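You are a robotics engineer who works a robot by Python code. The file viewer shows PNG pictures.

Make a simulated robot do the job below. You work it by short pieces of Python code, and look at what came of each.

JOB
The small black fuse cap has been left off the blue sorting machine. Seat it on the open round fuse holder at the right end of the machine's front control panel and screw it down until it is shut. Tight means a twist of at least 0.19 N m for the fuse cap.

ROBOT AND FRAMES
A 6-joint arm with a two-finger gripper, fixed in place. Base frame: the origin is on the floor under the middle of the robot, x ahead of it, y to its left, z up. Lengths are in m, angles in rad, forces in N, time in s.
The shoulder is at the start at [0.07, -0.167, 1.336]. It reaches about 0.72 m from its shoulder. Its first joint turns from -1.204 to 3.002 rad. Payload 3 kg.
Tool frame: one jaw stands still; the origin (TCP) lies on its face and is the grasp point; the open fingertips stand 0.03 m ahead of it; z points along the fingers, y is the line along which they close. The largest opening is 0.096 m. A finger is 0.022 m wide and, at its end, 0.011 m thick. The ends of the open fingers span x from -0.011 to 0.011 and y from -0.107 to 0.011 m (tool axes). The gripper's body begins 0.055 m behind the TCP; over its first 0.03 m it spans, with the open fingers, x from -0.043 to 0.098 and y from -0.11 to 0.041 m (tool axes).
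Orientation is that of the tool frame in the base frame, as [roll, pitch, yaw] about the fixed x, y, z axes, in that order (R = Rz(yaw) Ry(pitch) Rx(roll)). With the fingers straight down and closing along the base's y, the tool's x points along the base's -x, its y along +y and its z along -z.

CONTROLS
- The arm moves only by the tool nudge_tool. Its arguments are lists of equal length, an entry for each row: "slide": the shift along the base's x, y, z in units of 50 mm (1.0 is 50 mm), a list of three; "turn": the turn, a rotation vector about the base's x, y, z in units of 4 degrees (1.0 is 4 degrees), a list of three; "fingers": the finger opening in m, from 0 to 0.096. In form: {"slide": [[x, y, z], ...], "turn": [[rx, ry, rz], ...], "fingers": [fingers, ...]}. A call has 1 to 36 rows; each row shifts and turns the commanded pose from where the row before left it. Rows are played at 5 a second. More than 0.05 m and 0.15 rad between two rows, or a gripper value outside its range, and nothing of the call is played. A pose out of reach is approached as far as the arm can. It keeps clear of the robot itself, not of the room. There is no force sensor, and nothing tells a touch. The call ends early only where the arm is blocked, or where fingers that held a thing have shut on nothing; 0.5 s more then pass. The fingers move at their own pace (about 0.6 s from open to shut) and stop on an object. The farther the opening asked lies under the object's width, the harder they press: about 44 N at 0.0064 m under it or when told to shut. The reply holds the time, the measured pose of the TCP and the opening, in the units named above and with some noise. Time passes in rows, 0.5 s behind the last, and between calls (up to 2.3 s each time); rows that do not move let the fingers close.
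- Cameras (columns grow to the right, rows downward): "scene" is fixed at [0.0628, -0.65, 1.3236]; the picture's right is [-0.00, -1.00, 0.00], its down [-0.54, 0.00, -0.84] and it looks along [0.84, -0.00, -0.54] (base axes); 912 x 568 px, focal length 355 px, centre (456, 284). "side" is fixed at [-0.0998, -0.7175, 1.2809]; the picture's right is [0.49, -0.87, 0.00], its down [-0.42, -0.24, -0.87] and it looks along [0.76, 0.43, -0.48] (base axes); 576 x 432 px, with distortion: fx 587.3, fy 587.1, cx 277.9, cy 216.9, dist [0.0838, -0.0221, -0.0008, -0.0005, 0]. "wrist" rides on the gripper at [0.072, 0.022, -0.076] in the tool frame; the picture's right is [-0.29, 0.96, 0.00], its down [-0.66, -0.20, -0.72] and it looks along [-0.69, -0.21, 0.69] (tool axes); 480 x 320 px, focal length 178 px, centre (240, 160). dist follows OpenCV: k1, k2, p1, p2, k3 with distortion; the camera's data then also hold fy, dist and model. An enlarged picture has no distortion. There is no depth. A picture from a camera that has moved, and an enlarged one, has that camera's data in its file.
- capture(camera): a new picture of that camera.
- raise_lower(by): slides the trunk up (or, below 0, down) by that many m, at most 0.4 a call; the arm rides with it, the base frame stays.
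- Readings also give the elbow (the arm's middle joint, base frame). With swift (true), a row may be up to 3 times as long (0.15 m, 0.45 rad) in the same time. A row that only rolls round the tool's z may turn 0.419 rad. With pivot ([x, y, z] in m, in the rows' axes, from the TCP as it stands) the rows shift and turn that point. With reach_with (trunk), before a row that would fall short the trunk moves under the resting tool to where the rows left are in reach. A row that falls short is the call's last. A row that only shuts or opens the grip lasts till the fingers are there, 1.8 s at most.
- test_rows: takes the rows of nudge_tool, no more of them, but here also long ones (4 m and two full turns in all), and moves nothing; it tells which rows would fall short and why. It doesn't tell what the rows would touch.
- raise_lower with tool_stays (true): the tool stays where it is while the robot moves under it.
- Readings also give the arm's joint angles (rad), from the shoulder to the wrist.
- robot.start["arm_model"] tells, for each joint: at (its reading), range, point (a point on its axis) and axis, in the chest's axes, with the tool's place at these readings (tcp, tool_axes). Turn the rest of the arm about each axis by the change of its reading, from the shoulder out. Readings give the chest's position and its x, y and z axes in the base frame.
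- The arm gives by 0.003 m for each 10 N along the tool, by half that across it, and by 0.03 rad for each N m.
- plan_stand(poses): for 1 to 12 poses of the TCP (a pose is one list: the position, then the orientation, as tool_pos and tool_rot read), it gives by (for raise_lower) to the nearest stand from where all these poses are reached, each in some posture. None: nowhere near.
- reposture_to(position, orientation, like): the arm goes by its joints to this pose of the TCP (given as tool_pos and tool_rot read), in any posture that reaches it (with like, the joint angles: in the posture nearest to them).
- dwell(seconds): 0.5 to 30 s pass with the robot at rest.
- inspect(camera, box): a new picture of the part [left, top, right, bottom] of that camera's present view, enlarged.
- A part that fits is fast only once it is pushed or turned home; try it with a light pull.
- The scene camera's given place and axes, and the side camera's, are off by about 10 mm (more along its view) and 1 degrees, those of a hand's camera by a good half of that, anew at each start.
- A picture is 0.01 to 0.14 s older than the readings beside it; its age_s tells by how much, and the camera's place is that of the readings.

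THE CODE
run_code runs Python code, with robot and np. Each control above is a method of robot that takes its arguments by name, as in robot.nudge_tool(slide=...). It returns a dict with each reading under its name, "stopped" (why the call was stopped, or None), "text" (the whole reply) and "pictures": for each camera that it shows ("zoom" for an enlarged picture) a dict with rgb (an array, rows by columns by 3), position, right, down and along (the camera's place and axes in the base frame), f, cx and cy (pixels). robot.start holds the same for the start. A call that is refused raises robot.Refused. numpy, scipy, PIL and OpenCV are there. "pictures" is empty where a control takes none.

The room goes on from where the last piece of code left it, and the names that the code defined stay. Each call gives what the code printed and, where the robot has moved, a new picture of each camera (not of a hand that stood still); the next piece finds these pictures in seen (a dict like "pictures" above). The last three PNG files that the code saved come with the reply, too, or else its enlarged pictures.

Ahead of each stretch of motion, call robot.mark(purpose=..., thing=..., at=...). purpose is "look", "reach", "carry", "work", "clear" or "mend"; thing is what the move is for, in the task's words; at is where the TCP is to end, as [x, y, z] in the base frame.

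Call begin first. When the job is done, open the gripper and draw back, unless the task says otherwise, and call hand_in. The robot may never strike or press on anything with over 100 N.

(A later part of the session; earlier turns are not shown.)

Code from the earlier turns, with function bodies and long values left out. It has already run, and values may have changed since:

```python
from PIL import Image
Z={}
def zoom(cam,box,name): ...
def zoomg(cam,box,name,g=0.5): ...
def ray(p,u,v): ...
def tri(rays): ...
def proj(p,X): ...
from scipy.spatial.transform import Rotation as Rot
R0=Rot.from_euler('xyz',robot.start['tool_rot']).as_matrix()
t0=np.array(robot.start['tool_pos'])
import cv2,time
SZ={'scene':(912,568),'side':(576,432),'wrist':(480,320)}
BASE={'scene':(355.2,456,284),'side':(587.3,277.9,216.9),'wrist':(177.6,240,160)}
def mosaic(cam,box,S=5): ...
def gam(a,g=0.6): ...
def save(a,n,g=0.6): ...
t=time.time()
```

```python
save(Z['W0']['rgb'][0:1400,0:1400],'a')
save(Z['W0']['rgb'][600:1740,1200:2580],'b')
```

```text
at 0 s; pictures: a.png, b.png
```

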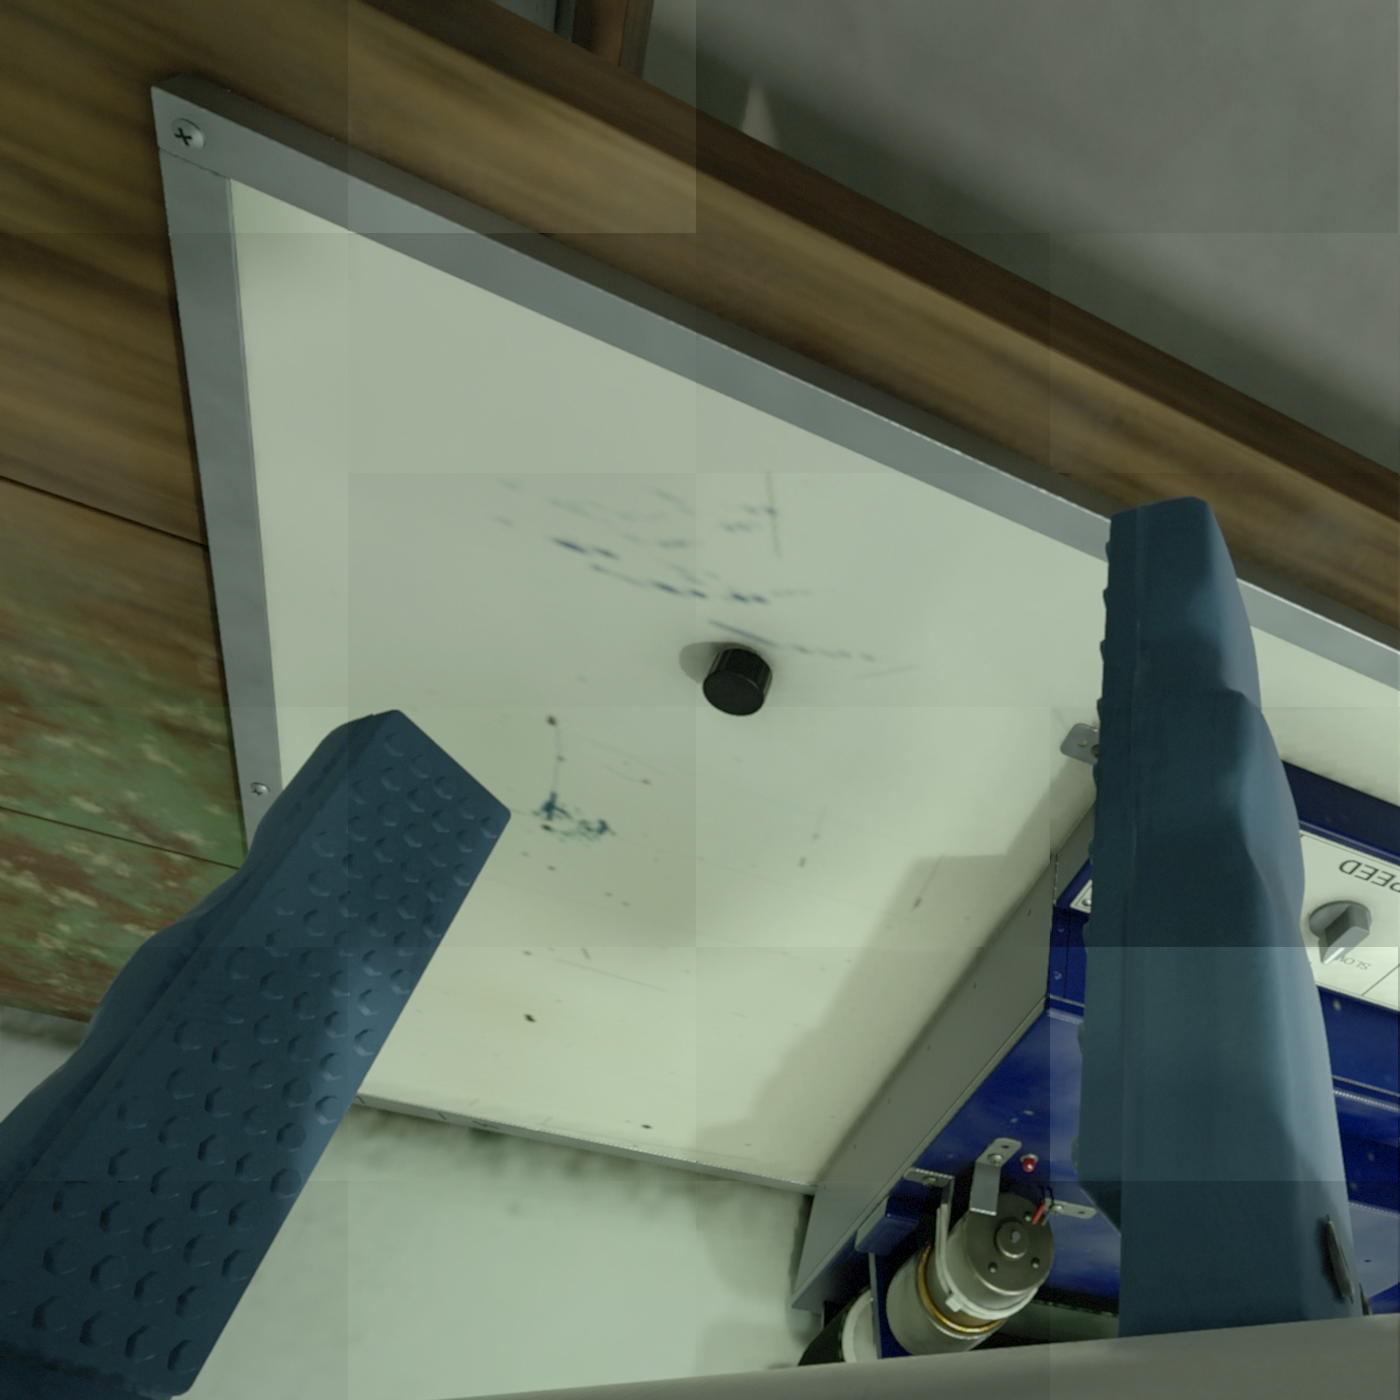

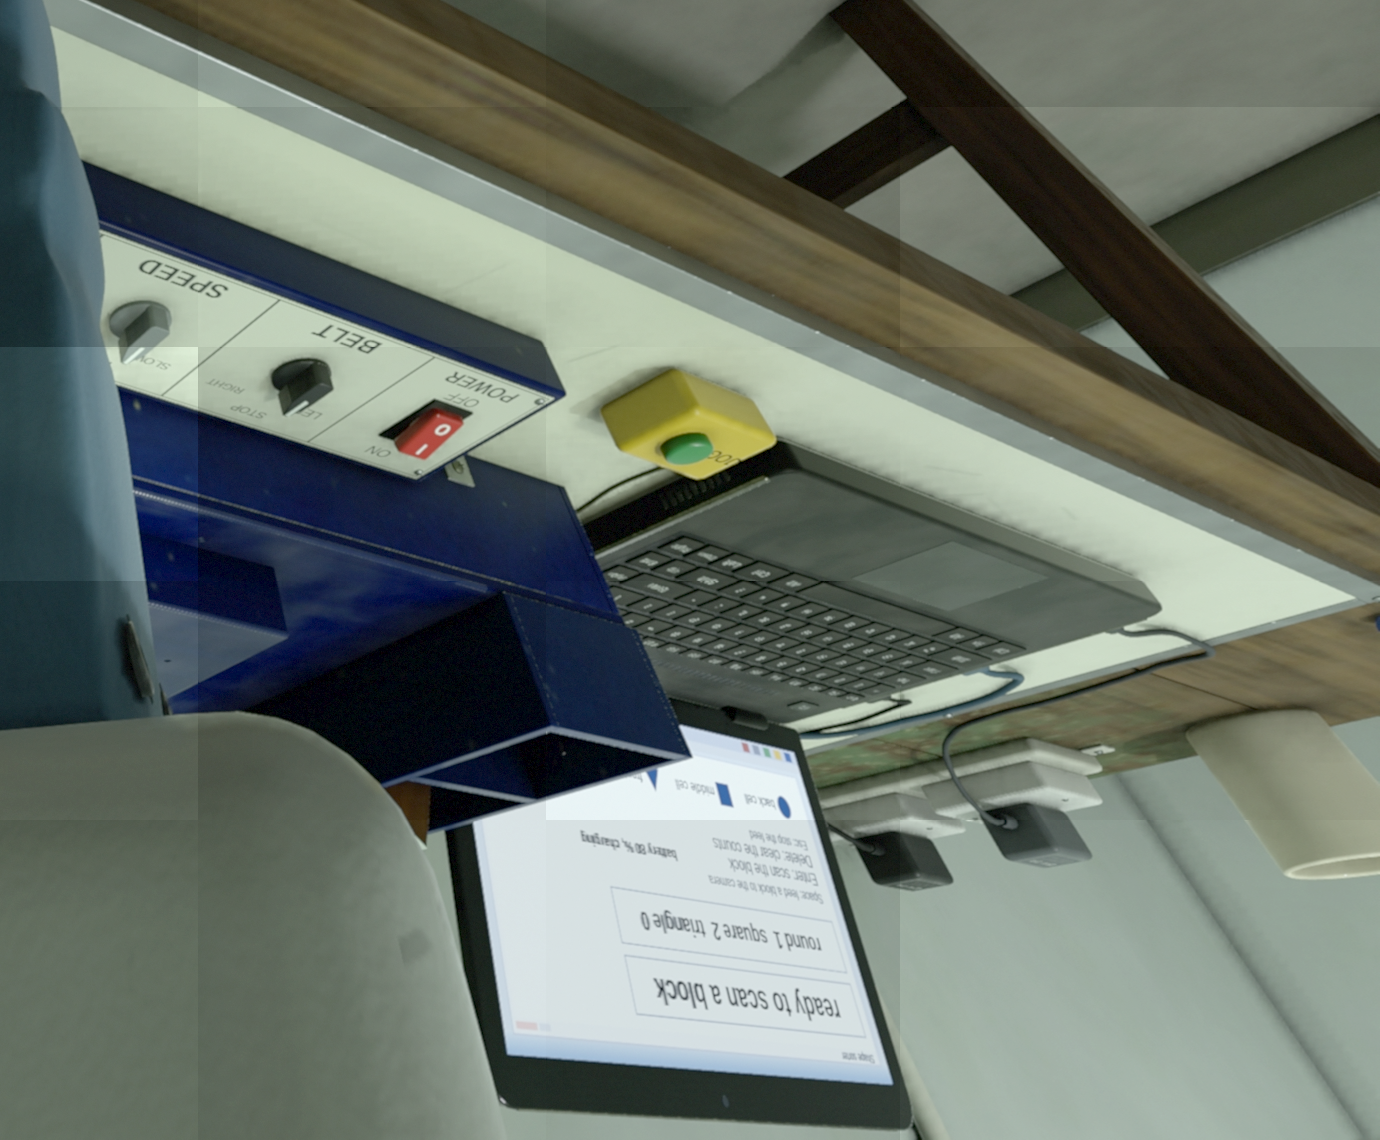

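```python
from scipy.optimize import least_squares
POSE={0:(t0,R0)}
for n in Z:
    Z[n]['k']=0
    if 'cam' not in Z[n]:
        x=Z[n]['position'][0]; Z[n]['cam']='scene' if abs(x-0.0628)<1e-4 else 'side' if abs(x+0.0998)<1e-4 else 'wrist'
OBS=[]
def ob(name,sa=None,sb=None,sd=None,wa=None,wb=None,s=1.2):
    if sa:OBS.append((name,'SC0',sa[0]+400.5,sa[1]+.5,s))
    if sb:OBS.append((name,'SC0',sb[0]+400.5,sb[1]+900.5,s))
    if sd:OBS.append((name,'SD0',sd[0]+.5,sd[1]+.5,s))
    if wa:OBS.append((name,'W0',wa[0]+.5,wa[1]+.5,s))
    if wb:OBS.append((name,'W0',wb[0]+1200.5,wb[1]+600.5,s))
ob('bA',sb=(1175,611),sd=(1151,1610),wa=(551,720))
ob('bB',sb=(1284,484),sd=(1327,1556),wa=(546,828))
ob('bC',sb=(1511,230),wa=(530,1018))
ob('bD',sb=(1500,36),wa=(646,1127))
ob('bE',sb=(1137,512),sd=(1141,1514),wa=(646,781))
ob('bF',sb=(1054,370),sd=(1092,1363),wa=(802,861))
ob('bG',sb=(1320,430),sd=(1391,1527),wa=(551,868))
ob('bH',sb=(1439,324),sd=(1590,1489),wa=(527,953))
ob('bI',sb=(801,773),sd=(711,1574),wa=(771,511))
ob('fs',sb=(1554,618),wa=(260,790),s=2)
ob('cap',sb=(939,594),sd=(896,1481),wa=(734,693))
ob('led',sa=(933,889),sd=(1071,943),wa=(1029,1165),s=2)
ob('mh',sa=(941,918),sd=(1073,971),wa=(1006,1146))
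ob('lTL',sa=(272,131),sd=(599,106),wb=(893,1085))
ob('lTR',sa=(527,268),sd=(818,251),wb=(507,1054))
ob('lc',sa=(299,353),sd=(564,343),wb=(784,807))
ob('ls',sa=(341,381),sd=(597,375),wb=(724,795))
ob('green',sa=(200,825),wb=(688,449),s=3)
ob('pLF',sa=(284,915),wb=(541,401));ob('pLB',sa=(424,845),wb=(419,472))
ob('pRB',sb=(756,271),sd=(799,1152));ob('pRF',sb=(601,379),sd=(621,1184))
ob('h1',sa=(700,750),sd=(862,745));ob('h2',sa=(818,861),sd=(954,887))
for i,(a,b) in enumerate(zip([(899,379),(974,384),(922,410),(993,482),(1080,478),(1040,516)],[(1198,435),(1286,452),(1213,465),(1274,544),(1381,560),(1314,586)])): ob('r%d'%i,sa=a,sd=b,s=1.5)
ob('k1',sa=(274,559),sd=(497,485),wb=(690,757),s=2);ob('k2',sa=(356,630),sd=(552,556),wb=(552,728),s=2)
ob('kh',sb=(697,440),sd=(693,1286),wa=(1083,744))
ob('mc',sb=(781,193),sd=(847,1063),s=3)
ob('motor',sa=(946,832),sd=(1105,878),wa=(1015,1238),s=3)
OBS+= [('hold','sc_h',442,247,4),('hold','sd_h',287,163,4)]
for i,(a,b) in enumerate(zip([(253,234),(453,234),(194,347),(408,347)],[(414,675),(567,714),(356,720),(513,762)])): ob('Ts%d'%i,sb=a,sd=b)
OBS+=[('Tf+','sc_f',272,466,2),('Tf+','sd_f',113,264,2),('Tf+','W0',1111,514,5),('Tf-','sc_f',321,360,2),('Tf-','sd_f',154,227,2),
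('Tm+','W0',398,708,4),('Tm-','W0',513,814,4),('Tm+','sc_f',770,464,2),('Tm+','sd_f',417,374,2)]
KNOWN={'Tf+':([.011,0,.03],[.001,.0005,.0005]),'Tf-':([-.011,0,.03],[.001,.0005,.0005]),'Tm+':([.011,-.096,.03],[.001,.0005,.0005]),'Tm-':([-.011,-.096,.03],[.001,.0005,.0005])}
CI={'scene':0,'side':1,'wrist':2}
def orth(M):
    u,s,v=np.linalg.svd(M);return u@v
def axes(p): return orth(np.array([p['right'],p['down'],p['along']]).T)
def campose(p,C):
    c=C[CI[p['cam']]];A=axes(p)
    return np.array(p['position'])+A@c[:3],A@Rot.from_rotvec(c[3:]).as_matrix()
def fix(p,C_=None):
    o,A=campose(p,CAL if C_ is None else C_);q=dict(p);q.update(position=o,right=A[:,0],down=A[:,1],along=A[:,2]);return q
PTS={};CAL=np.zeros((3,6))
def bundle(verbose=True):
    global CAL,COV,ZB
    names=sorted({o[0] for o in OBS})
    for n in names:
        if n not in PTS:
            if n in KNOWN: PTS[n]=np.array(KNOWN[n][0]);continue
            rs=[]
            for o in OBS:
                if o[0]==n:
                    a,d=ray(fix(Z[o[1]]),o[2],o[3])
                    if n[0]=='T': t,R=POSE[Z[o[1]]['k']];a,d=R.T@(a-t),R.T@d
                    rs.append((a,d))
            PTS[n]=tri(rs)[0]
    ix={n:i for i,n in enumerate(names)}
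    pics={o[1] for o in OBS}
    def res(x):
        C=x[:18].reshape(3,6);zb,zp=x[18:20];P=x[20:].reshape(-1,3);r=[]
        cp={n:campose(Z[n],C) for n in pics}
        for n,pn,u,v,s in OBS:
            X=P[ix[n]];p=Z[pn]
            if n[0]=='T': t,R=POSE[p['k']];X=t+R@X
            o,A=cp[pn];d=A.T@(X-o)
            r+=[(p['cx']+p['f']*d[0]/d[2]-u)/s,(p['cy']+p['f']*d[1]/d[2]-v)/s]
        for n in names:
            if n in KNOWN: r+=list((P[ix[n]]-KNOWN[n][0])/KNOWN[n][1])
            if n[0]=='b': r.append((P[ix[n]][2]-zb)/1e-4)
            if n[0]=='p': r.append((P[ix[n]][2]-zp)/3e-4)
        r+=list((C/np.array([[.008,.008,.015,.015,.015,.015]]*2+[[.004,.004,.007,.009,.009,.009]])).ravel())
        return np.array(r)
    x0=np.r_[CAL.ravel(),0.77,0.8,np.concatenate([PTS[n] for n in names])]
    s=least_squares(res,x0,loss='soft_l1',x_scale=0.01)
    CAL=s.x[:18].reshape(3,6);COV=np.linalg.inv(s.jac.T@s.jac);sd=np.sqrt(np.diag(COV));ZB=s.x[18]
    for n in names: PTS[n]=s.x[20+3*ix[n]:23+3*ix[n]]
    print('cost',s.cost,len(s.fun)-len(x0));print(CAL.round(4));print('zb,zp',s.x[18:20],sd[18:20])
    for i,o in enumerate(OBS):
        e=s.fun[2*i:2*i+2]
        if np.linalg.norm(e)>1.8: print('res',o,e.round(1))
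    if verbose:
        for n in names:
            if n[0] in 'Tpcm' or n=='hold' or n[0]=='k': print(n,PTS[n].round(4),sd[20+3*ix[n]:23+3*ix[n]].round(4))
np.set_printoptions(suppress=True,linewidth=150)
bundle()
```

```text
cost 11.803747340941527 105
[[-0.0058 -0.0067  0.0164  0.0119 -0.001  -0.0014]
 [-0.0027 -0.0001  0.0029  0.0037  0.0006  0.0012]
 [ 0.0021 -0.0036  0.0082  0.0036 -0.0078 -0.0032]]
zb,zp [0.76079608 0.78907149] [0.0015766  0.00199023]
Tf+ [ 0.0108 -0.0001  0.0299] [0.0007 0.0004 0.0005]
Tf- [-0.0102  0.0002  0.03  ] [0.0008 0.0004 0.0005]
Tm+ [ 0.0103 -0.0961  0.0301] [0.0007 0.0005 0.0004]
Tm- [-0.0108 -0.096   0.03  ] [0.0008 0.0005 0.0005]
Ts0 [-0.0124 -0.054  -0.0965] [0.0016 0.001  0.0015]
Ts1 [-0.0128 -0.0925 -0.0961] [0.0016 0.001  0.0015]
Ts2 [ 0.0133 -0.0542 -0.0966] [0.0014 0.001  0.0015]
Ts3 [ 0.013  -0.0927 -0.0963] [0.0015 0.0009 0.0014]
cap [ 0.403  -0.5842  0.7745] [0.0015 0.0014 0.0015]
hold [ 0.5064 -0.4684  0.8056] [0.0029 0.0017 0.0025]
k1 [ 0.7894 -0.2445  0.8845] [0.0058 0.0038 0.0025]
k2 [ 0.7283 -0.3043  0.8855] [0.005  0.0031 0.0022]
kh [ 0.466  -0.493   0.7619] [0.0019 0.0013 0.0017]
mc [ 0.5165 -0.5212  0.8301] [0.0052 0.0022 0.0045]
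mh [ 0.6035 -0.5705  0.8323] [0.0029 0.0022 0.0014]
motor [ 0.6229 -0.5723  0.8604] [0.0036 0.0024 0.0019]
pLB [ 0.6974 -0.3255  0.7891] [0.0043 0.0028 0.002 ]
pLF [ 0.6518 -0.2802  0.7891] [0.0039 0.0028 0.002 ]
pRB [ 0.5162 -0.5079  0.7891] [0.0025 0.0016 0.002 ]
pRF [ 0.4708 -0.4627  0.7891] [0.0021 0.0013 0.002 ]
at 0 s; pictures: none, as the robot has not moved
```

```python
def circ(p,c,r,n=90,R=np.eye(3)):
    a=np.linspace(0,2*np.pi,n)
    return np.array([proj(p,np.array(c)+R@np.array([r*np.cos(t),r*np.sin(t),0])) for t in a])
def overlay(pn,circles,name,g=0.45,sc=1):
    p=fix(Z[pn]);im=gam(p['rgb'],g).copy()
    if sc!=1: im=cv2.resize(im,None,fx=sc,fy=sc,interpolation=cv2.INTER_CUBIC)
    for c,r in circles:
        for q in circ(p,c,r,60): cv2.circle(im,tuple(((q*sc-.5)*16).astype(int)),12,(255,60,60),-1,cv2.LINE_AA,4)
    Image.fromarray(im).save(name+'.png')
def onz(pn,u,v,z):
    o,d=ray(fix(Z[pn]),u,v);return o+d*(z-o[2])/d[2]
c,_=tri([ray(fix(Z['sc_cap']),452,267),ray(fix(Z['sd_cap']),292,181),ray(fix(Z['w_cap']),233,180)]);print(c,_)
cs=[(c,.0098),(c-[0,0,.012],.0098),([c[0],c[1],ZB],.008)]
overlay('sc_cap',cs,'a');overlay('sd_cap',cs,'b',sc=1.5);overlay('w_cap',cs,'c',sc=2.5)
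```

```text
[ 0.40254097 -0.58422387  0.7749578 ] [np.float64(9.947764948680658e-05), np.float64(0.00017379312180353465), np.float64(0.00027033850181738654)]
at 0 s; pictures: a.png, b.png, c.png
```

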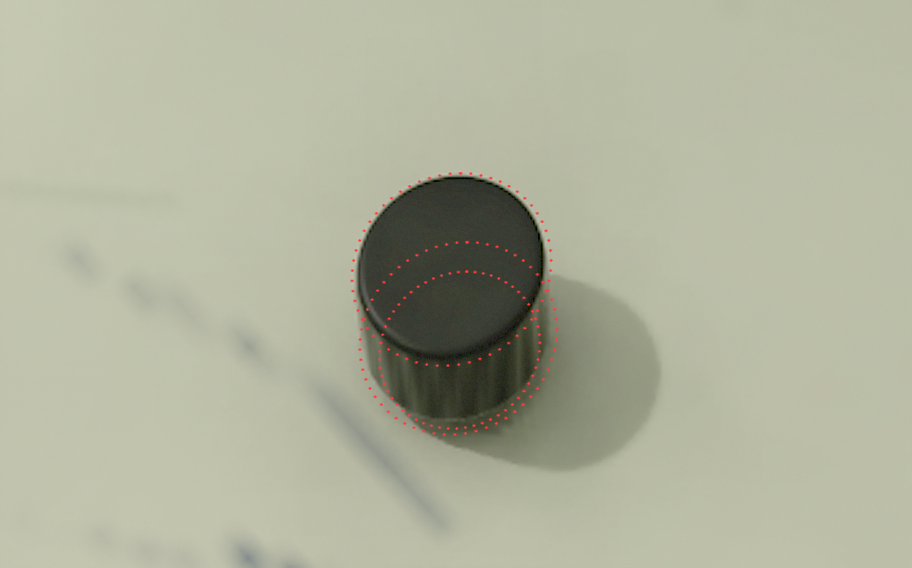

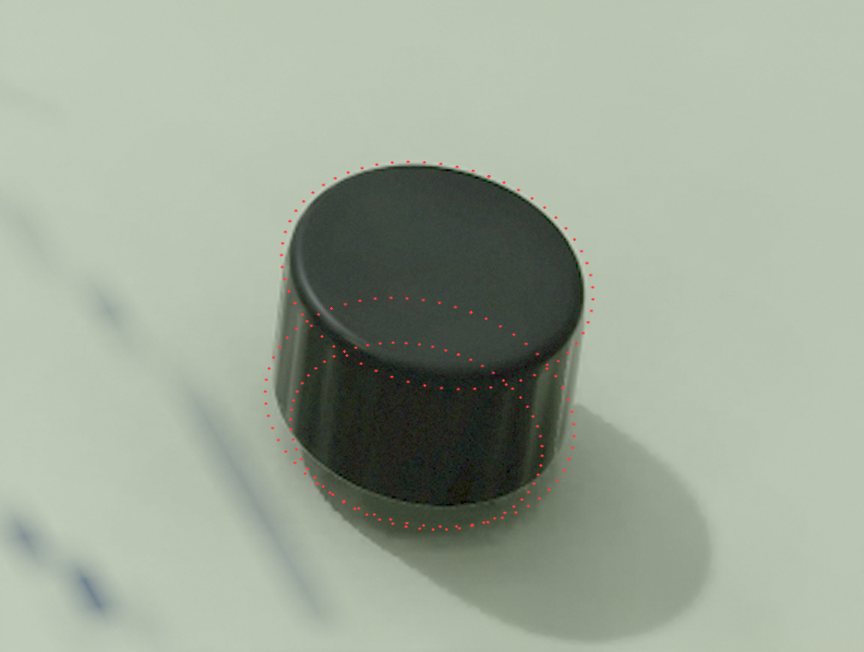

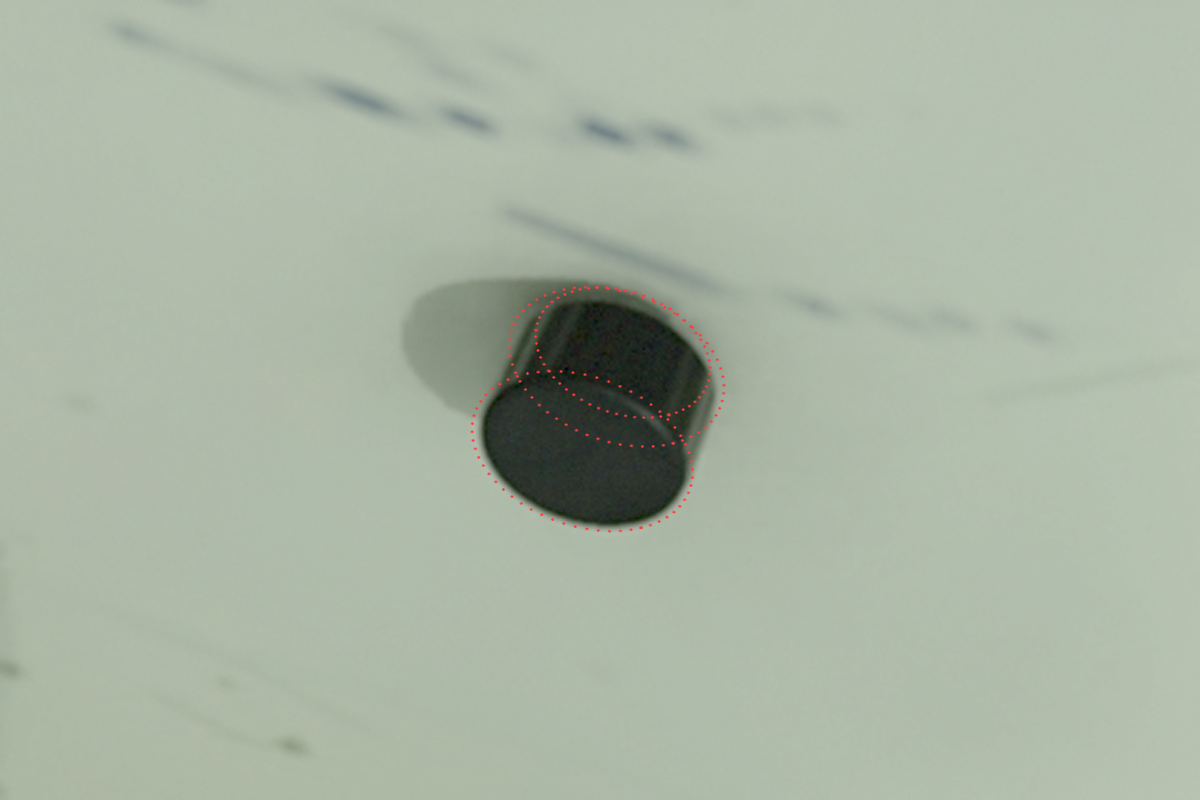

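```python
CAP0=c.copy()
h=PTS['hold']
cs=[(h,.005),(h-[0,0,.001],.006),(h-[0,0,.0135],.0078),(h-[0,0,.018],.0078)]
overlay('sc_h',cs,'a');overlay('sd_h',cs,'b',sc=1.5)
def Rt(psi): # psi: turn about base z from the start attitude, degrees
    return Rot.from_euler('z',psi,degrees=True).as_matrix()@np.diag([-1.,1,-1])
RC=.0093
for ps in (0,30,90,150,180):
    a=CAP0+[0,0,.021]+Rt(ps)@[0,RC,0]; b=h+[0,0,.025]+Rt(ps)@[0,RC,0]
    try:
        r=robot.test_rows(slide=[((a+[0,0,.04]-t0)/.05).tolist(),[0,0,-.8],[0,0,1.2],((b-a-[0,0,.06])/.05).tolist(),[0,0,0],[0,0,0],[0,0,0]],turn=[[0,0,ps/4],[0,0,0],[0,0,0],[0,0,0],[0,0,-30],[0,0,-30],[0,0,-20]],fingers=[.04]*7)
        print(ps,r)
    except Exception as e: print(ps,e)
```

```text
0 {'stopped': None, 'text': 'would fall short: row 1, 2, 3, 4, 5, 6, 7 (row 1: the arm is stretched; short by 0.076 m and 0.0 rad; the last pose is in reach with the trunk moved by -0.25 m; with reach_with the robot looks for a place from which the rows are in reach)', 'would fall short': 'row 1, 2, 3, 4, 5, 6, 7 (row 1: the arm is stretched; short by 0.076 m and 0.0 rad; the last pose is in reach with the trunk moved by -0.25 m; with reach_with the robot looks for a place from which the rows are in reach)', 'pictures': {}}
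30 {'stopped': None, 'text': 'would fall short: row 1, 2, 3, 4, 5, 6, 7 (row 1: the arm is stretched; short by 0.074 m and 0.175 rad; the last pose is in reach with the trunk moved by -0.2 m; with reach_with the robot looks for a place from which the rows are in reach)', 'would fall short': 'row 1, 2, 3, 4, 5, 6, 7 (row 1: the arm is stretched; short by 0.074 m and 0.175 rad; the last pose is in reach with the trunk moved by -0.2 m; with reach_with the robot looks for a place from which the rows are in reach)', 'pictures': {}}
90 {'stopped': None, 'text': 'would fall short: row 1, 2, 3, 4, 5, 6, 7 (row 1: the arm is stretched; short by 0.077 m and 0.559 rad; the last pose is in reach with the trunk moved by -0.25 m; with reach_with the robot looks for a place from which the rows are in reach)', 'would fall short': 'row 1, 2, 3, 4, 5, 6, 7 (row 1: the arm is stretched; short by 0.077 m and 0.559 rad; the last pose is in reach with the trunk moved by -0.25 m; with reach_with the robot looks for a place from which the rows are in reach)', 'pictures': {}}
150 {'stopped': None, 'text': 'would fall short: row 1, 2, 3, 4, 5, 6, 7 (row 1: the arm is stretched; short by 0.085 m and 0.96 rad; the last pose is in reach with the trunk moved by -0.3 m; with reach_with the robot looks for a place from which the rows are in reach)', 'would fall short': 'row 1, 2, 3, 4, 5, 6, 7 (row 1: the arm is stretched; short by 0.085 m and 0.96 rad; the last pose is in reach with the trunk moved by -0.3 m; with reach_with the robot looks for a place from which the rows are in reach)', 'pictures': {}}
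180 {'stopped': None, 'text': 'would fall short: row 1, 2, 3, 4, 5, 6, 7 (row 1: the arm is stretched; short by 0.088 m and 1.187 rad; no clear posture reaches the last pose from here; with reach_with the robot looks for a place from which the rows are in reach)', 'would fall short': 'row 1, 2, 3, 4, 5, 6, 7 (row 1: the arm is stretched; short by 0.088 m and 1.187 rad; no clear posture reaches the last pose from here; with reach_with the robot looks for a place from which the rows are in reach)', 'pictures': {}}
at 0 s; pictures: scene, wrist, side, a.png, b.png
```

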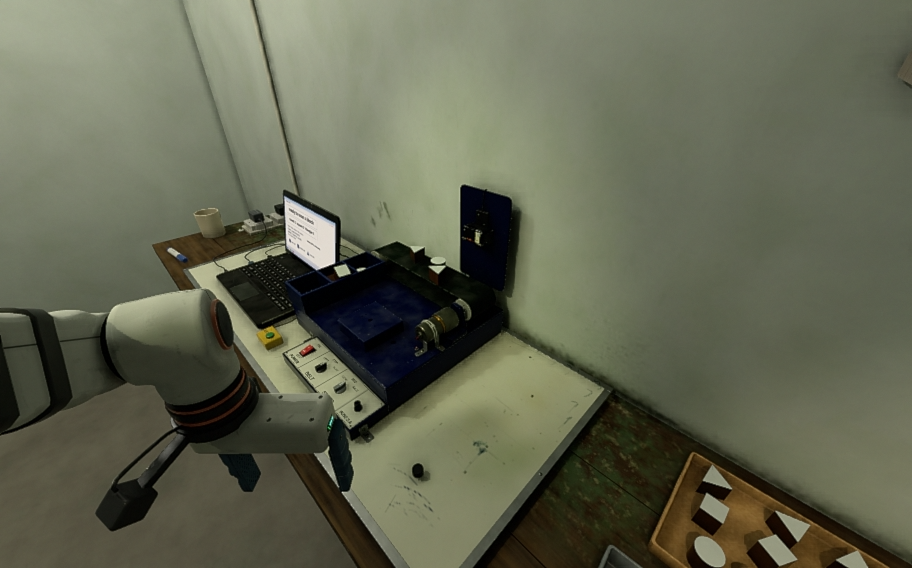

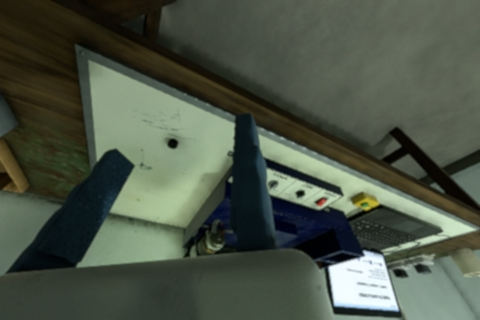

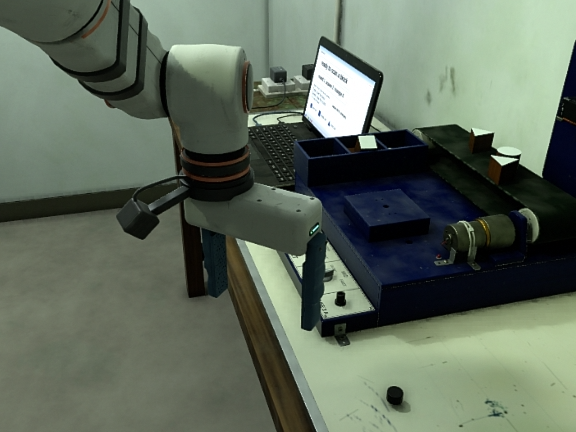

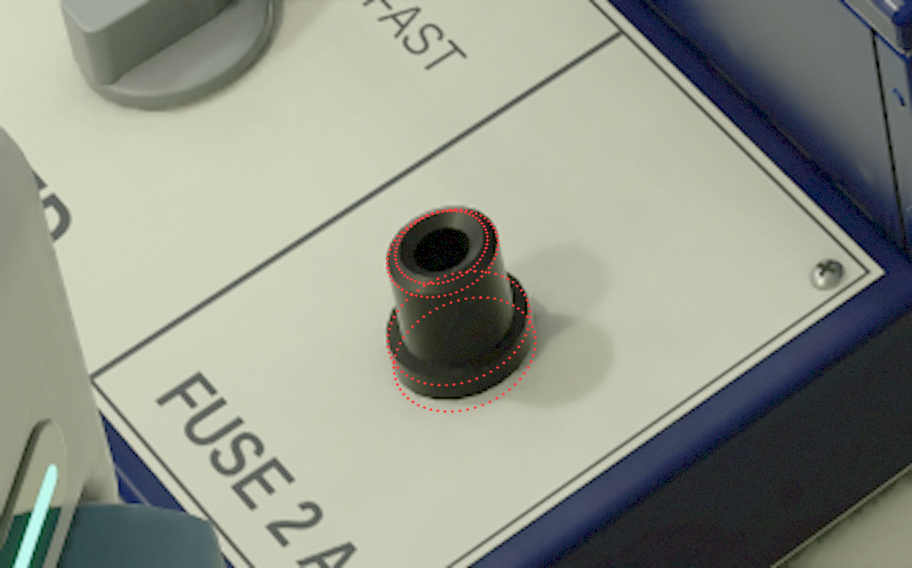

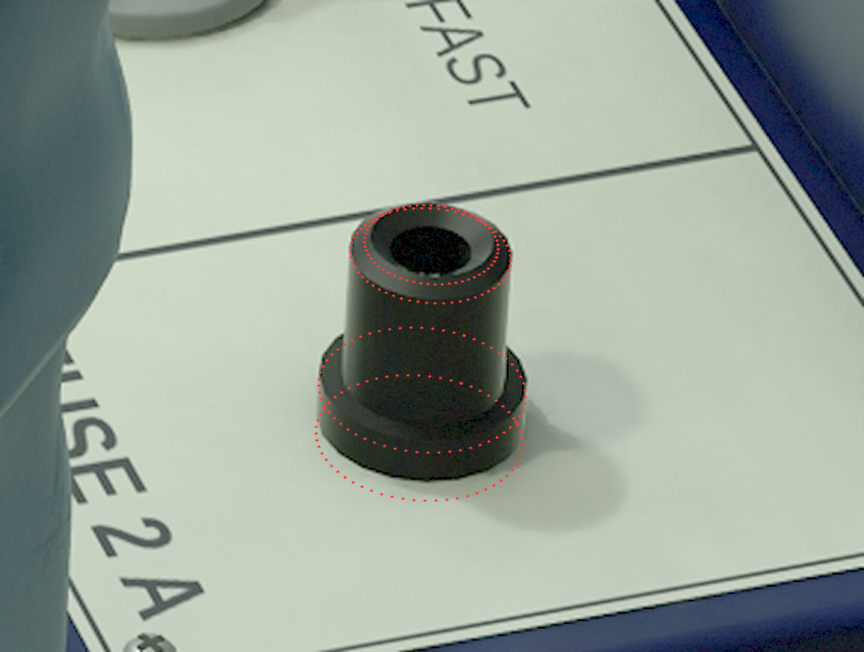

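```python
AM=robot.start['arm_model']
def fk(q,chest=None,cax=None,full=False):
    chest=np.array(robot.start['chest position'] if chest is None else chest);cax=np.array(robot.start['chest axes'] if cax is None else cax).T
    R=np.eye(3);t=np.zeros(3);pts=[]
    for i in range(7):
        ax=np.array(AM['axis'][i]);p=np.array(AM['point'][i]);pts.append(chest+cax@(R@p+t))
        if not ax.any():continue
        Ri=Rot.from_rotvec(ax/np.linalg.norm(ax)*(q[i]-AM['at'][i])).as_matrix()
        t=t+R@(p-Ri@p);R=R@Ri
    P=chest+cax@(R@AM['tcp']+t);RR=cax@R@np.array(AM['tool_axes']).T
    return (P,RR,pts) if full else (P,RR)
def ik(P,R,dz,q0):
    ch=np.array(robot.start['chest position'])+[0,0,dz]
    def f(q):
        p,r=fk(q,ch);return np.r_[p-P,.3*Rot.from_matrix(r@R.T).as_rotvec(),q[2]]
    s=least_squares(f,q0);return s.x,np.linalg.norm(s.fun)
for dz in(-.1,-.15,-.2,-.25,-.3):
    for nm,X in(('cap',CAP0+[0,0,.021]),('hold',h+[0,0,.022])):
        q=np.array(AM['at'])
        for ps in(0,60,120):
            q,e=ik(X+Rt(ps)@[0,RC,0],Rt(ps),dz,q)
            if ps!=60:print(dz,nm,ps,q.round(2),round(e,4))
def rpy(R): return Rot.from_matrix(R).as_euler('xyz').tolist()
for ps in(30,110,140):
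    poses=[(CAP0+[0,0,.021]+Rt(ps)@[0,RC,0]).tolist()+rpy(Rt(ps))]+[(h+[0,0,.02]+Rt(ps-d)@[0,RC,0]).tolist()+rpy(Rt(ps-d)) for d in range(0,331,55)]
    print(ps,robot.plan_stand(poses=poses))
```

```text
-0.1 cap 0 [ 0.75  0.69 -0.    0.33  0.5  -1.18 -0.68] 0.0425
-0.1 cap 120 [ 0.73  0.71 -0.    0.33  0.52 -1.18 -2.8 ] 0.0471
-0.1 hold 0 [ 0.97  0.44  0.    0.27  0.25 -1.24 -0.44] 0.0317
-0.1 hold 120 [ 0.96  0.47  0.    0.28  0.27 -1.25 -2.56] 0.0327
-0.15 cap 0 [ 0.85  0.72  0.    0.33  0.46 -1.3  -0.7 ] 0.0254
-0.15 cap 120 [ 0.83  0.75  0.    0.33  0.48 -1.29 -2.81] 0.0301
-0.15 hold 0 [ 1.07  0.46 -0.    0.27  0.22 -1.36 -0.45] 0.0167
-0.15 hold 120 [ 1.06  0.49  0.    0.27  0.23 -1.36 -2.57] 0.0178
-0.2 cap 0 [-1.83  2.4   0.    0.19  3.32 -1.17 -0.79] 0.0153
-0.2 cap 120 [-1.83  2.37  0.    0.19  3.33 -1.16 -2.91] 0.0203
-0.2 hold 0 [-1.71  2.67 -0.    0.21  3.2  -1.23 -0.49] 0.007
-0.2 hold 120 [-1.71  2.64  0.    0.21  3.21 -1.23 -2.61] 0.0082
-0.25 cap 0 [-1.68  2.38 -0.    0.21  3.22 -1.27 -0.79] 0.005
-0.25 cap 120 [-1.69  2.35  0.    0.22  3.22 -1.26 -2.91] 0.0101
-0.25 hold 0 [-1.53  2.66 -0.    0.34  3.12 -1.27 -0.48] 0.0
-0.25 hold 120 [-1.59  2.63  0.    0.22  3.15 -1.33 -2.61] 0.0005
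-0.3 cap 0 [-1.4   2.34 -0.    0.43  3.02 -1.26 -0.75] 0.0
-0.3 cap 120 [-1.53  2.33  0.    0.25  3.11 -1.35 -2.9 ] 0.0036
-0.3 hold 0 [-1.31  2.64 -0.    0.54  3.01 -1.27 -0.45] 0.0
-0.3 hold 120 [-1.33  2.61 -0.    0.49  3.01 -1.29 -2.58] 0.0
30 {'stopped': None, 'text': 'by: None', 'by': None, 'pictures': {}}
110 {'stopped': None, 'text': 'by: None', 'by': None, 'pictures': {}}
140 {'stopped': None, 'text': 'by: None', 'by': None, 'pictures': {}}
at 0 s; pictures: scene, wrist, side
```

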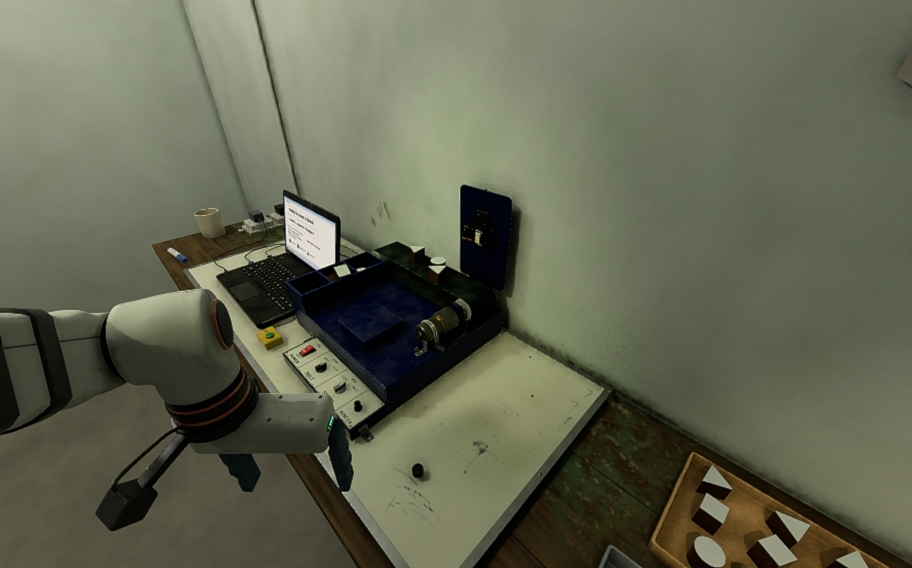

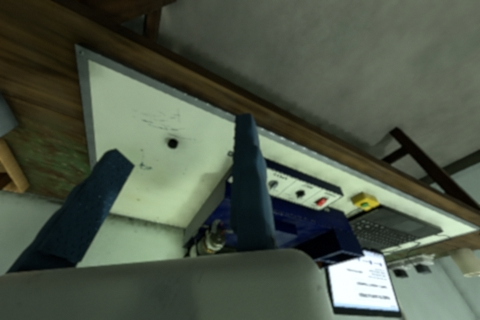

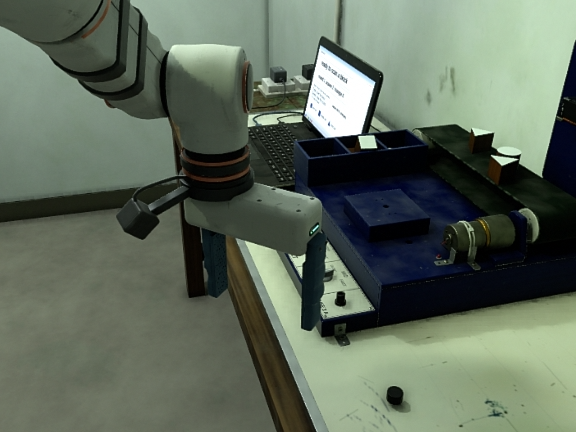

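```python
LO=np.array([r[0] for r in AM['range']])-1e-6;HI=np.array([r[1] for r in AM['range']])+1e-6
def ik(P,R,dz,q0):
    ch=np.array(robot.start['chest position'])+[0,0,dz]
    def f(q):
        p,r=fk(q,ch);return np.r_[p-P,1*Rot.from_matrix(r@R.T).as_rotvec(),q[2]]
    s=least_squares(f,np.clip(q0,LO+1e-7,HI-1e-7),bounds=(LO,HI));return s.x,np.linalg.norm(s.fun)
for e in (0.035,.1,.2,.25,.3,.4,.5,.6,.7,.8):
    q=np.array(AM['at']);q[3]=e;P,RR,pts=fk(q,full=True);print(e,np.linalg.norm(pts[5]-pts[1]).round(4))
for dz in(-.25,-.3,-.35,-.4):
    for nm,X in(('cap',CAP0+[0,0,.021]),('hold',h+[0,0,.022])):
        q=np.array([.9,1,0,.7,.7,-1.3,-1.5])
        for ps in((90,40,0) if nm=='cap' else (120,55,0,-60,-125,-180)):
            q,e=ik(X+Rt(ps)@[0,RC,0],Rt(ps),dz,q)
            print(dz,nm,ps,q.round(2),round(e,4),fk(q,np.array(robot.start['chest position'])+[0,0,dz],full=True)[2][3].round(3))
for nm,X in(('cap',CAP0+[0,0,.021]),('hold',h+[0,0,.022])):
    for ps in range(150,-200,-30):
        print(nm,ps,robot.plan_stand(poses=[(X+Rt(ps)@[0,RC,0]).tolist()+rpy(Rt(ps))])['by'],end='; ')
```

```text
0.035 0.5289
0.1 0.5319
0.2 0.5353
0.25 0.5365
0.3 0.5373
0.4 0.5381
0.5 0.5375
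0.6 0.5355
0.7 0.5322
0.8 0.5276
-0.25 cap 90 [ 1.08  0.8  -0.    0.31  0.35 -1.53 -2.32] 0.0045 [ 0.245 -0.355  1.023]
-0.25 cap 40 [ 1.09  0.78 -0.    0.31  0.34 -1.53 -1.44] 0.0011 [ 0.248 -0.352  1.024]
-0.25 cap 0 [ 1.09  0.77 -0.    0.31  0.33 -1.53 -0.73] 0.0031 [ 0.25  -0.35   1.024]
-0.25 hold 120 [ 1.22  0.52 -0.    0.35  0.17 -1.61 -2.58] 0.0 [ 0.295 -0.297  1.034]
-0.25 hold 55 [ 1.1   0.51  0.    0.57  0.23 -1.72 -1.39] 0.0 [ 0.287 -0.296  1.006]
-0.25 hold 0 [ 1.18  0.49  0.    0.43  0.18 -1.65 -0.44] 0.0 [ 0.295 -0.29   1.024]
-0.25 hold -60 [ 1.28  0.48 -0.    0.25  0.13 -1.57  0.58] 0.0073 [ 0.302 -0.288  1.047]
-0.25 hold -125 [ 1.28  0.5  -0.    0.25  0.14 -1.57  1.7 ] 0.0124 [ 0.3   -0.292  1.047]
-0.25 hold -180 [ 1.28  0.51 -0.    0.26  0.14 -1.57  2.65] 0.0086 [ 0.298 -0.295  1.046]
-0.3 cap 90 [ 1.09  0.83  0.    0.48  0.35 -1.7  -2.29] 0.0 [ 0.24  -0.361  0.978]
-0.3 cap 40 [ 0.99  0.84 -0.    0.62  0.43 -1.76 -1.36] 0.0 [ 0.233 -0.362  0.963]
-0.3 cap 0 [ 1.05  0.81 -0.    0.54  0.37 -1.73 -0.68] 0.0 [ 0.241 -0.358  0.97 ]
-0.3 hold 120 [ 1.23  0.53 -0.    0.52  0.17 -1.79 -2.56] 0.0 [ 0.293 -0.3    0.987]
-0.3 hold 55 [ 1.16  0.53 -0.    0.65  0.21 -1.86 -1.39] 0.0 [ 0.29  -0.299  0.97 ]
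-0.3 hold 0 [ 1.22  0.5  -0.    0.55  0.17 -1.81 -0.44] 0.0 [ 0.296 -0.293  0.982]
-0.3 hold -60 [ 1.4   0.49  0.    0.24  0.08 -1.66  0.58] 0.0037 [ 0.304 -0.289  1.023]
-0.3 hold -125 [ 1.39  0.5  -0.    0.24  0.08 -1.66  1.69] 0.0089 [ 0.302 -0.293  1.022]
-0.3 hold -180 [ 1.39  0.52 -0.    0.24  0.09 -1.66  2.64] 0.005 [ 0.3   -0.296  1.022]
-0.35 cap 90 [ 1.18  0.84 -0.    0.53  0.3  -1.83 -2.3 ] 0.0 [ 0.243 -0.363  0.945]
-0.35 cap 40 [ 1.1   0.85  0.    0.65  0.36 -1.87 -1.38] 0.0 [ 0.238 -0.364  0.932]
-0.35 cap 0 [ 1.16  0.82  0.    0.58  0.31 -1.85 -0.69] 0.0 [ 0.245 -0.36   0.939]
-0.35 hold 120 [ 1.37  0.53 -0.    0.47  0.1  -1.86 -2.58] 0.0 [ 0.298 -0.299  0.968]
-0.35 hold 55 [ 1.29  0.52  0.    0.62  0.15 -1.94 -1.41] 0.0 [ 0.297 -0.298  0.949]
-0.35 hold 0 [ 1.35  0.5   0.    0.51  0.11 -1.89 -0.45] 0.0 [ 0.302 -0.293  0.962]
-0.35 hold -60 [ 1.51  0.48  0.    0.23  0.03 -1.74  0.57] 0.0046 [ 0.304 -0.289  0.999]
-0.35 hold -125 [ 1.51  0.5   0.    0.23  0.03 -1.74  1.69] 0.0098 [ 0.302 -0.293  0.999]
-0.35 hold -180 [ 1.51  0.51  0.    0.23  0.03 -1.74  2.63] 0.006 [ 0.3   -0.296  0.999]
-0.4 cap 90 [ 1.49  0.81  0.    0.31  0.06 -1.82 -2.37] 0.0 [ 0.253 -0.358  0.948]
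-0.4 cap 40 [ 1.68  0.79  0.    0.03 -0.08 -1.68 -1.49] 0.0016 [ 0.252 -0.353  0.984]
-0.4 cap 0 [ 1.67  0.78  0.    0.06 -0.07 -1.69 -0.78] 0.0 [ 0.255 -0.351  0.981]
-0.4 hold 120 [ 0.42  1.22  0.    1.71  1.28 -2.01 -1.95] 0.125 [ 0.132 -0.414  0.866]
-0.4 hold 55 [ 0.42  1.23 -0.    1.74  1.3  -2.01 -0.79] 0.1246 [ 0.131 -0.414  0.866]
-0.4 hold 0 [ 0.41  1.22  0.    1.74  1.29 -2.01  0.18] 0.1314 [ 0.132 -0.414  0.864]
-0.4 hold -60 [ 0.42  1.2   0.    1.73  1.27 -2.01  1.21] 0.139 [ 0.134 -0.412  0.861]
-0.4 hold -125 [ 0.43  1.2   0.    1.7   1.25 -2.01  2.31] 0.1394 [ 0.135 -0.411  0.86 ]
-0.4 hold -180 [ 1.62  0.51  0.    0.22 -0.03 -1.83  2.63] 0.0115 [ 0.298 -0.295  0.975]
cap 150 None; cap 120 None; cap 90 None; cap 60 None; cap 30 None; cap 0 None; cap -30 None; cap -60 None; cap -90 None; cap -120 None; cap -150 None; cap -180 None; hold 150 None; hold 120 None; hold 90 None; hold 60 None; hold 30 None; hold 0 None; hold -30 None; hold -60 None; hold -90 None; hold -120 None; hold -150 None; hold -180 None;
at 0 s; pictures: scene, wrist, side
```

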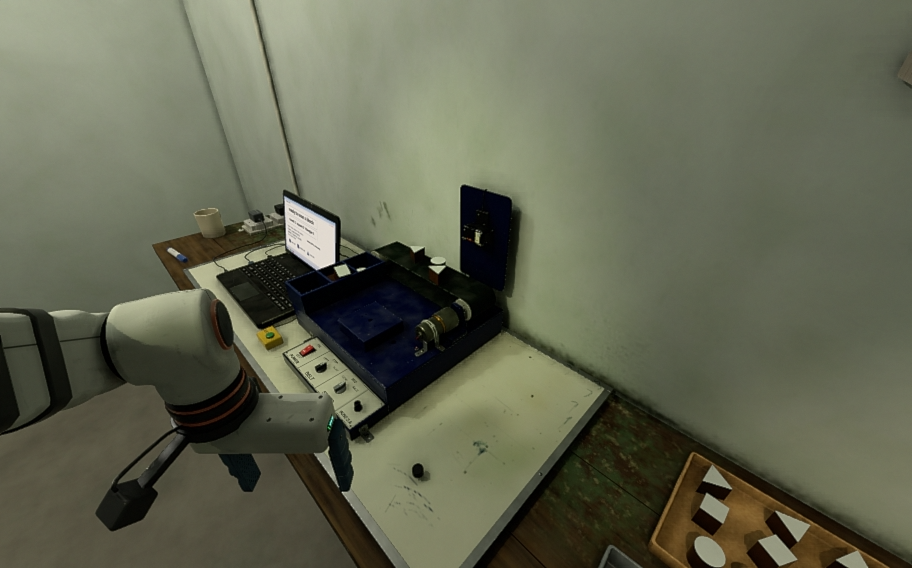

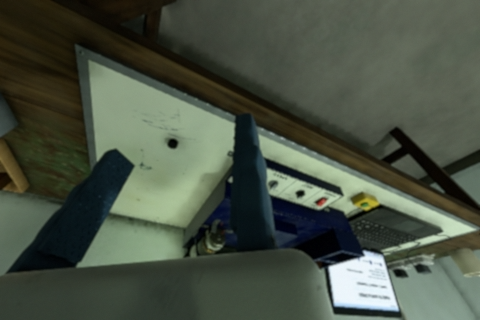

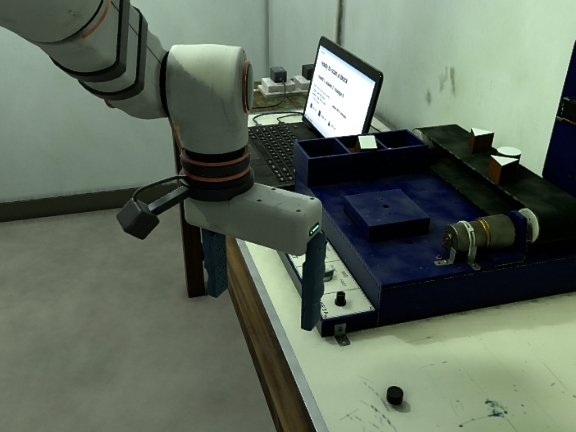

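```python
SH=np.array([.07,-.167,0])
for nm,X,ps in(('cap',CAP0+[0,0,.021],39),('hold',h+[0,0,.022],55)):
    d=SH-X;d[2]=0;d/=np.linalg.norm(d)
    for m in(0,.003,.006,.01,.015,.02,.03,.05):
        P=X+Rt(ps)@[0,RC,0]+d*m
        r=robot.test_rows(slide=[((P-t0)/.05).tolist()],turn=[[0,0,ps/4]],fingers=[.04])
        print(nm,m,robot.plan_stand(poses=[P.tolist()+rpy(Rt(ps))])['by'],r['text'])
```

```text
cap 0 None would fall short: row 1 (row 1: the arm is stretched; short by 0.096 m and 0.279 rad; the last pose is in reach with the trunk moved by -0.25 m; with reach_with the robot looks for a place from which the rows are in reach)
cap 0.003 None would fall short: row 1 (row 1: the arm is stretched; short by 0.093 m and 0.279 rad; the last pose is in reach with the trunk moved by -0.25 m; with reach_with the robot looks for a place from which the rows are in reach)
cap 0.006 None would fall short: row 1 (row 1: the arm is stretched; short by 0.091 m and 0.262 rad; the last pose is in reach with the trunk moved by -0.25 m; with reach_with the robot looks for a place from which the rows are in reach)
cap 0.01 None would fall short: row 1 (row 1: the arm is stretched; short by 0.088 m and 0.262 rad; the last pose is in reach with the trunk moved by -0.25 m; with reach_with the robot looks for a place from which the rows are in reach)
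cap 0.015 -0.3 would fall short: row 1 (row 1: the arm is stretched; short by 0.084 m and 0.262 rad; the last pose is in reach with the trunk moved by -0.2 m; with reach_with the robot looks for a place from which the rows are in reach)
cap 0.02 -0.3 would fall short: row 1 (row 1: the arm is stretched; short by 0.08 m and 0.244 rad; the last pose is in reach with the trunk moved by -0.2 m; with reach_with the robot looks for a place from which the rows are in reach)
cap 0.03 -0.3 would fall short: row 1 (row 1: the arm is stretched; short by 0.072 m and 0.227 rad; the last pose is in reach with the trunk moved by -0.15 m; with reach_with the robot looks for a place from which the rows are in reach)
cap 0.05 -0.3 would fall short: row 1 (row 1: the arm is stretched; short by 0.055 m and 0.192 rad; the last pose is in reach with the trunk moved by -0.2 m; with reach_with the robot looks for a place from which the rows are in reach)
hold 0 None would fall short: row 1 (row 1: the arm is stretched; short by 0.083 m and 0.349 rad; the last pose is in reach with the trunk moved by -0.25 m; with reach_with the robot looks for a place from which the rows are in reach)
hold 0.003 None would fall short: row 1 (row 1: the arm is stretched; short by 0.079 m and 0.314 rad; the last pose is in reach with the trunk moved by -0.2 m; with reach_with the robot looks for a place from which the rows are in reach)
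hold 0.006 None would fall short: row 1 (row 1: the arm is stretched; short by 0.077 m and 0.314 rad; the last pose is in reach with the trunk moved by -0.2 m; with reach_with the robot looks for a place from which the rows are in reach)
hold 0.01 -0.3 would fall short: row 1 (row 1: the arm is stretched; short by 0.073 m and 0.314 rad; the last pose is in reach with the trunk moved by -0.2 m; with reach_with the robot looks for a place from which the rows are in reach)
hold 0.015 -0.3 would fall short: row 1 (row 1: the arm is stretched; short by 0.069 m and 0.297 rad; the last pose is in reach with the trunk moved by -0.15 m; with reach_with the robot looks for a place from which the rows are in reach)
hold 0.02 -0.3 would fall short: row 1 (row 1: the arm is stretched; short by 0.064 m and 0.279 rad; the last pose is in reach with the trunk moved by -0.15 m; with reach_with the robot looks for a place from which the rows are in reach)
hold 0.03 -0.3 would fall short: row 1 (row 1: the arm is stretched; short by 0.056 m and 0.244 rad; the last pose is in reach with the trunk moved by -0.25 m; with reach_with the robot looks for a place from which the rows are in reach)
hold 0.05 -0.3 would fall short: row 1 (row 1: the arm is stretched; short by 0.038 m and 0.175 rad; the last pose is in reach with the trunk moved by -0.15 m; with reach_with the robot looks for a place from which the rows are in reach)
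at 0 s; pictures: scene, wrist, side
```

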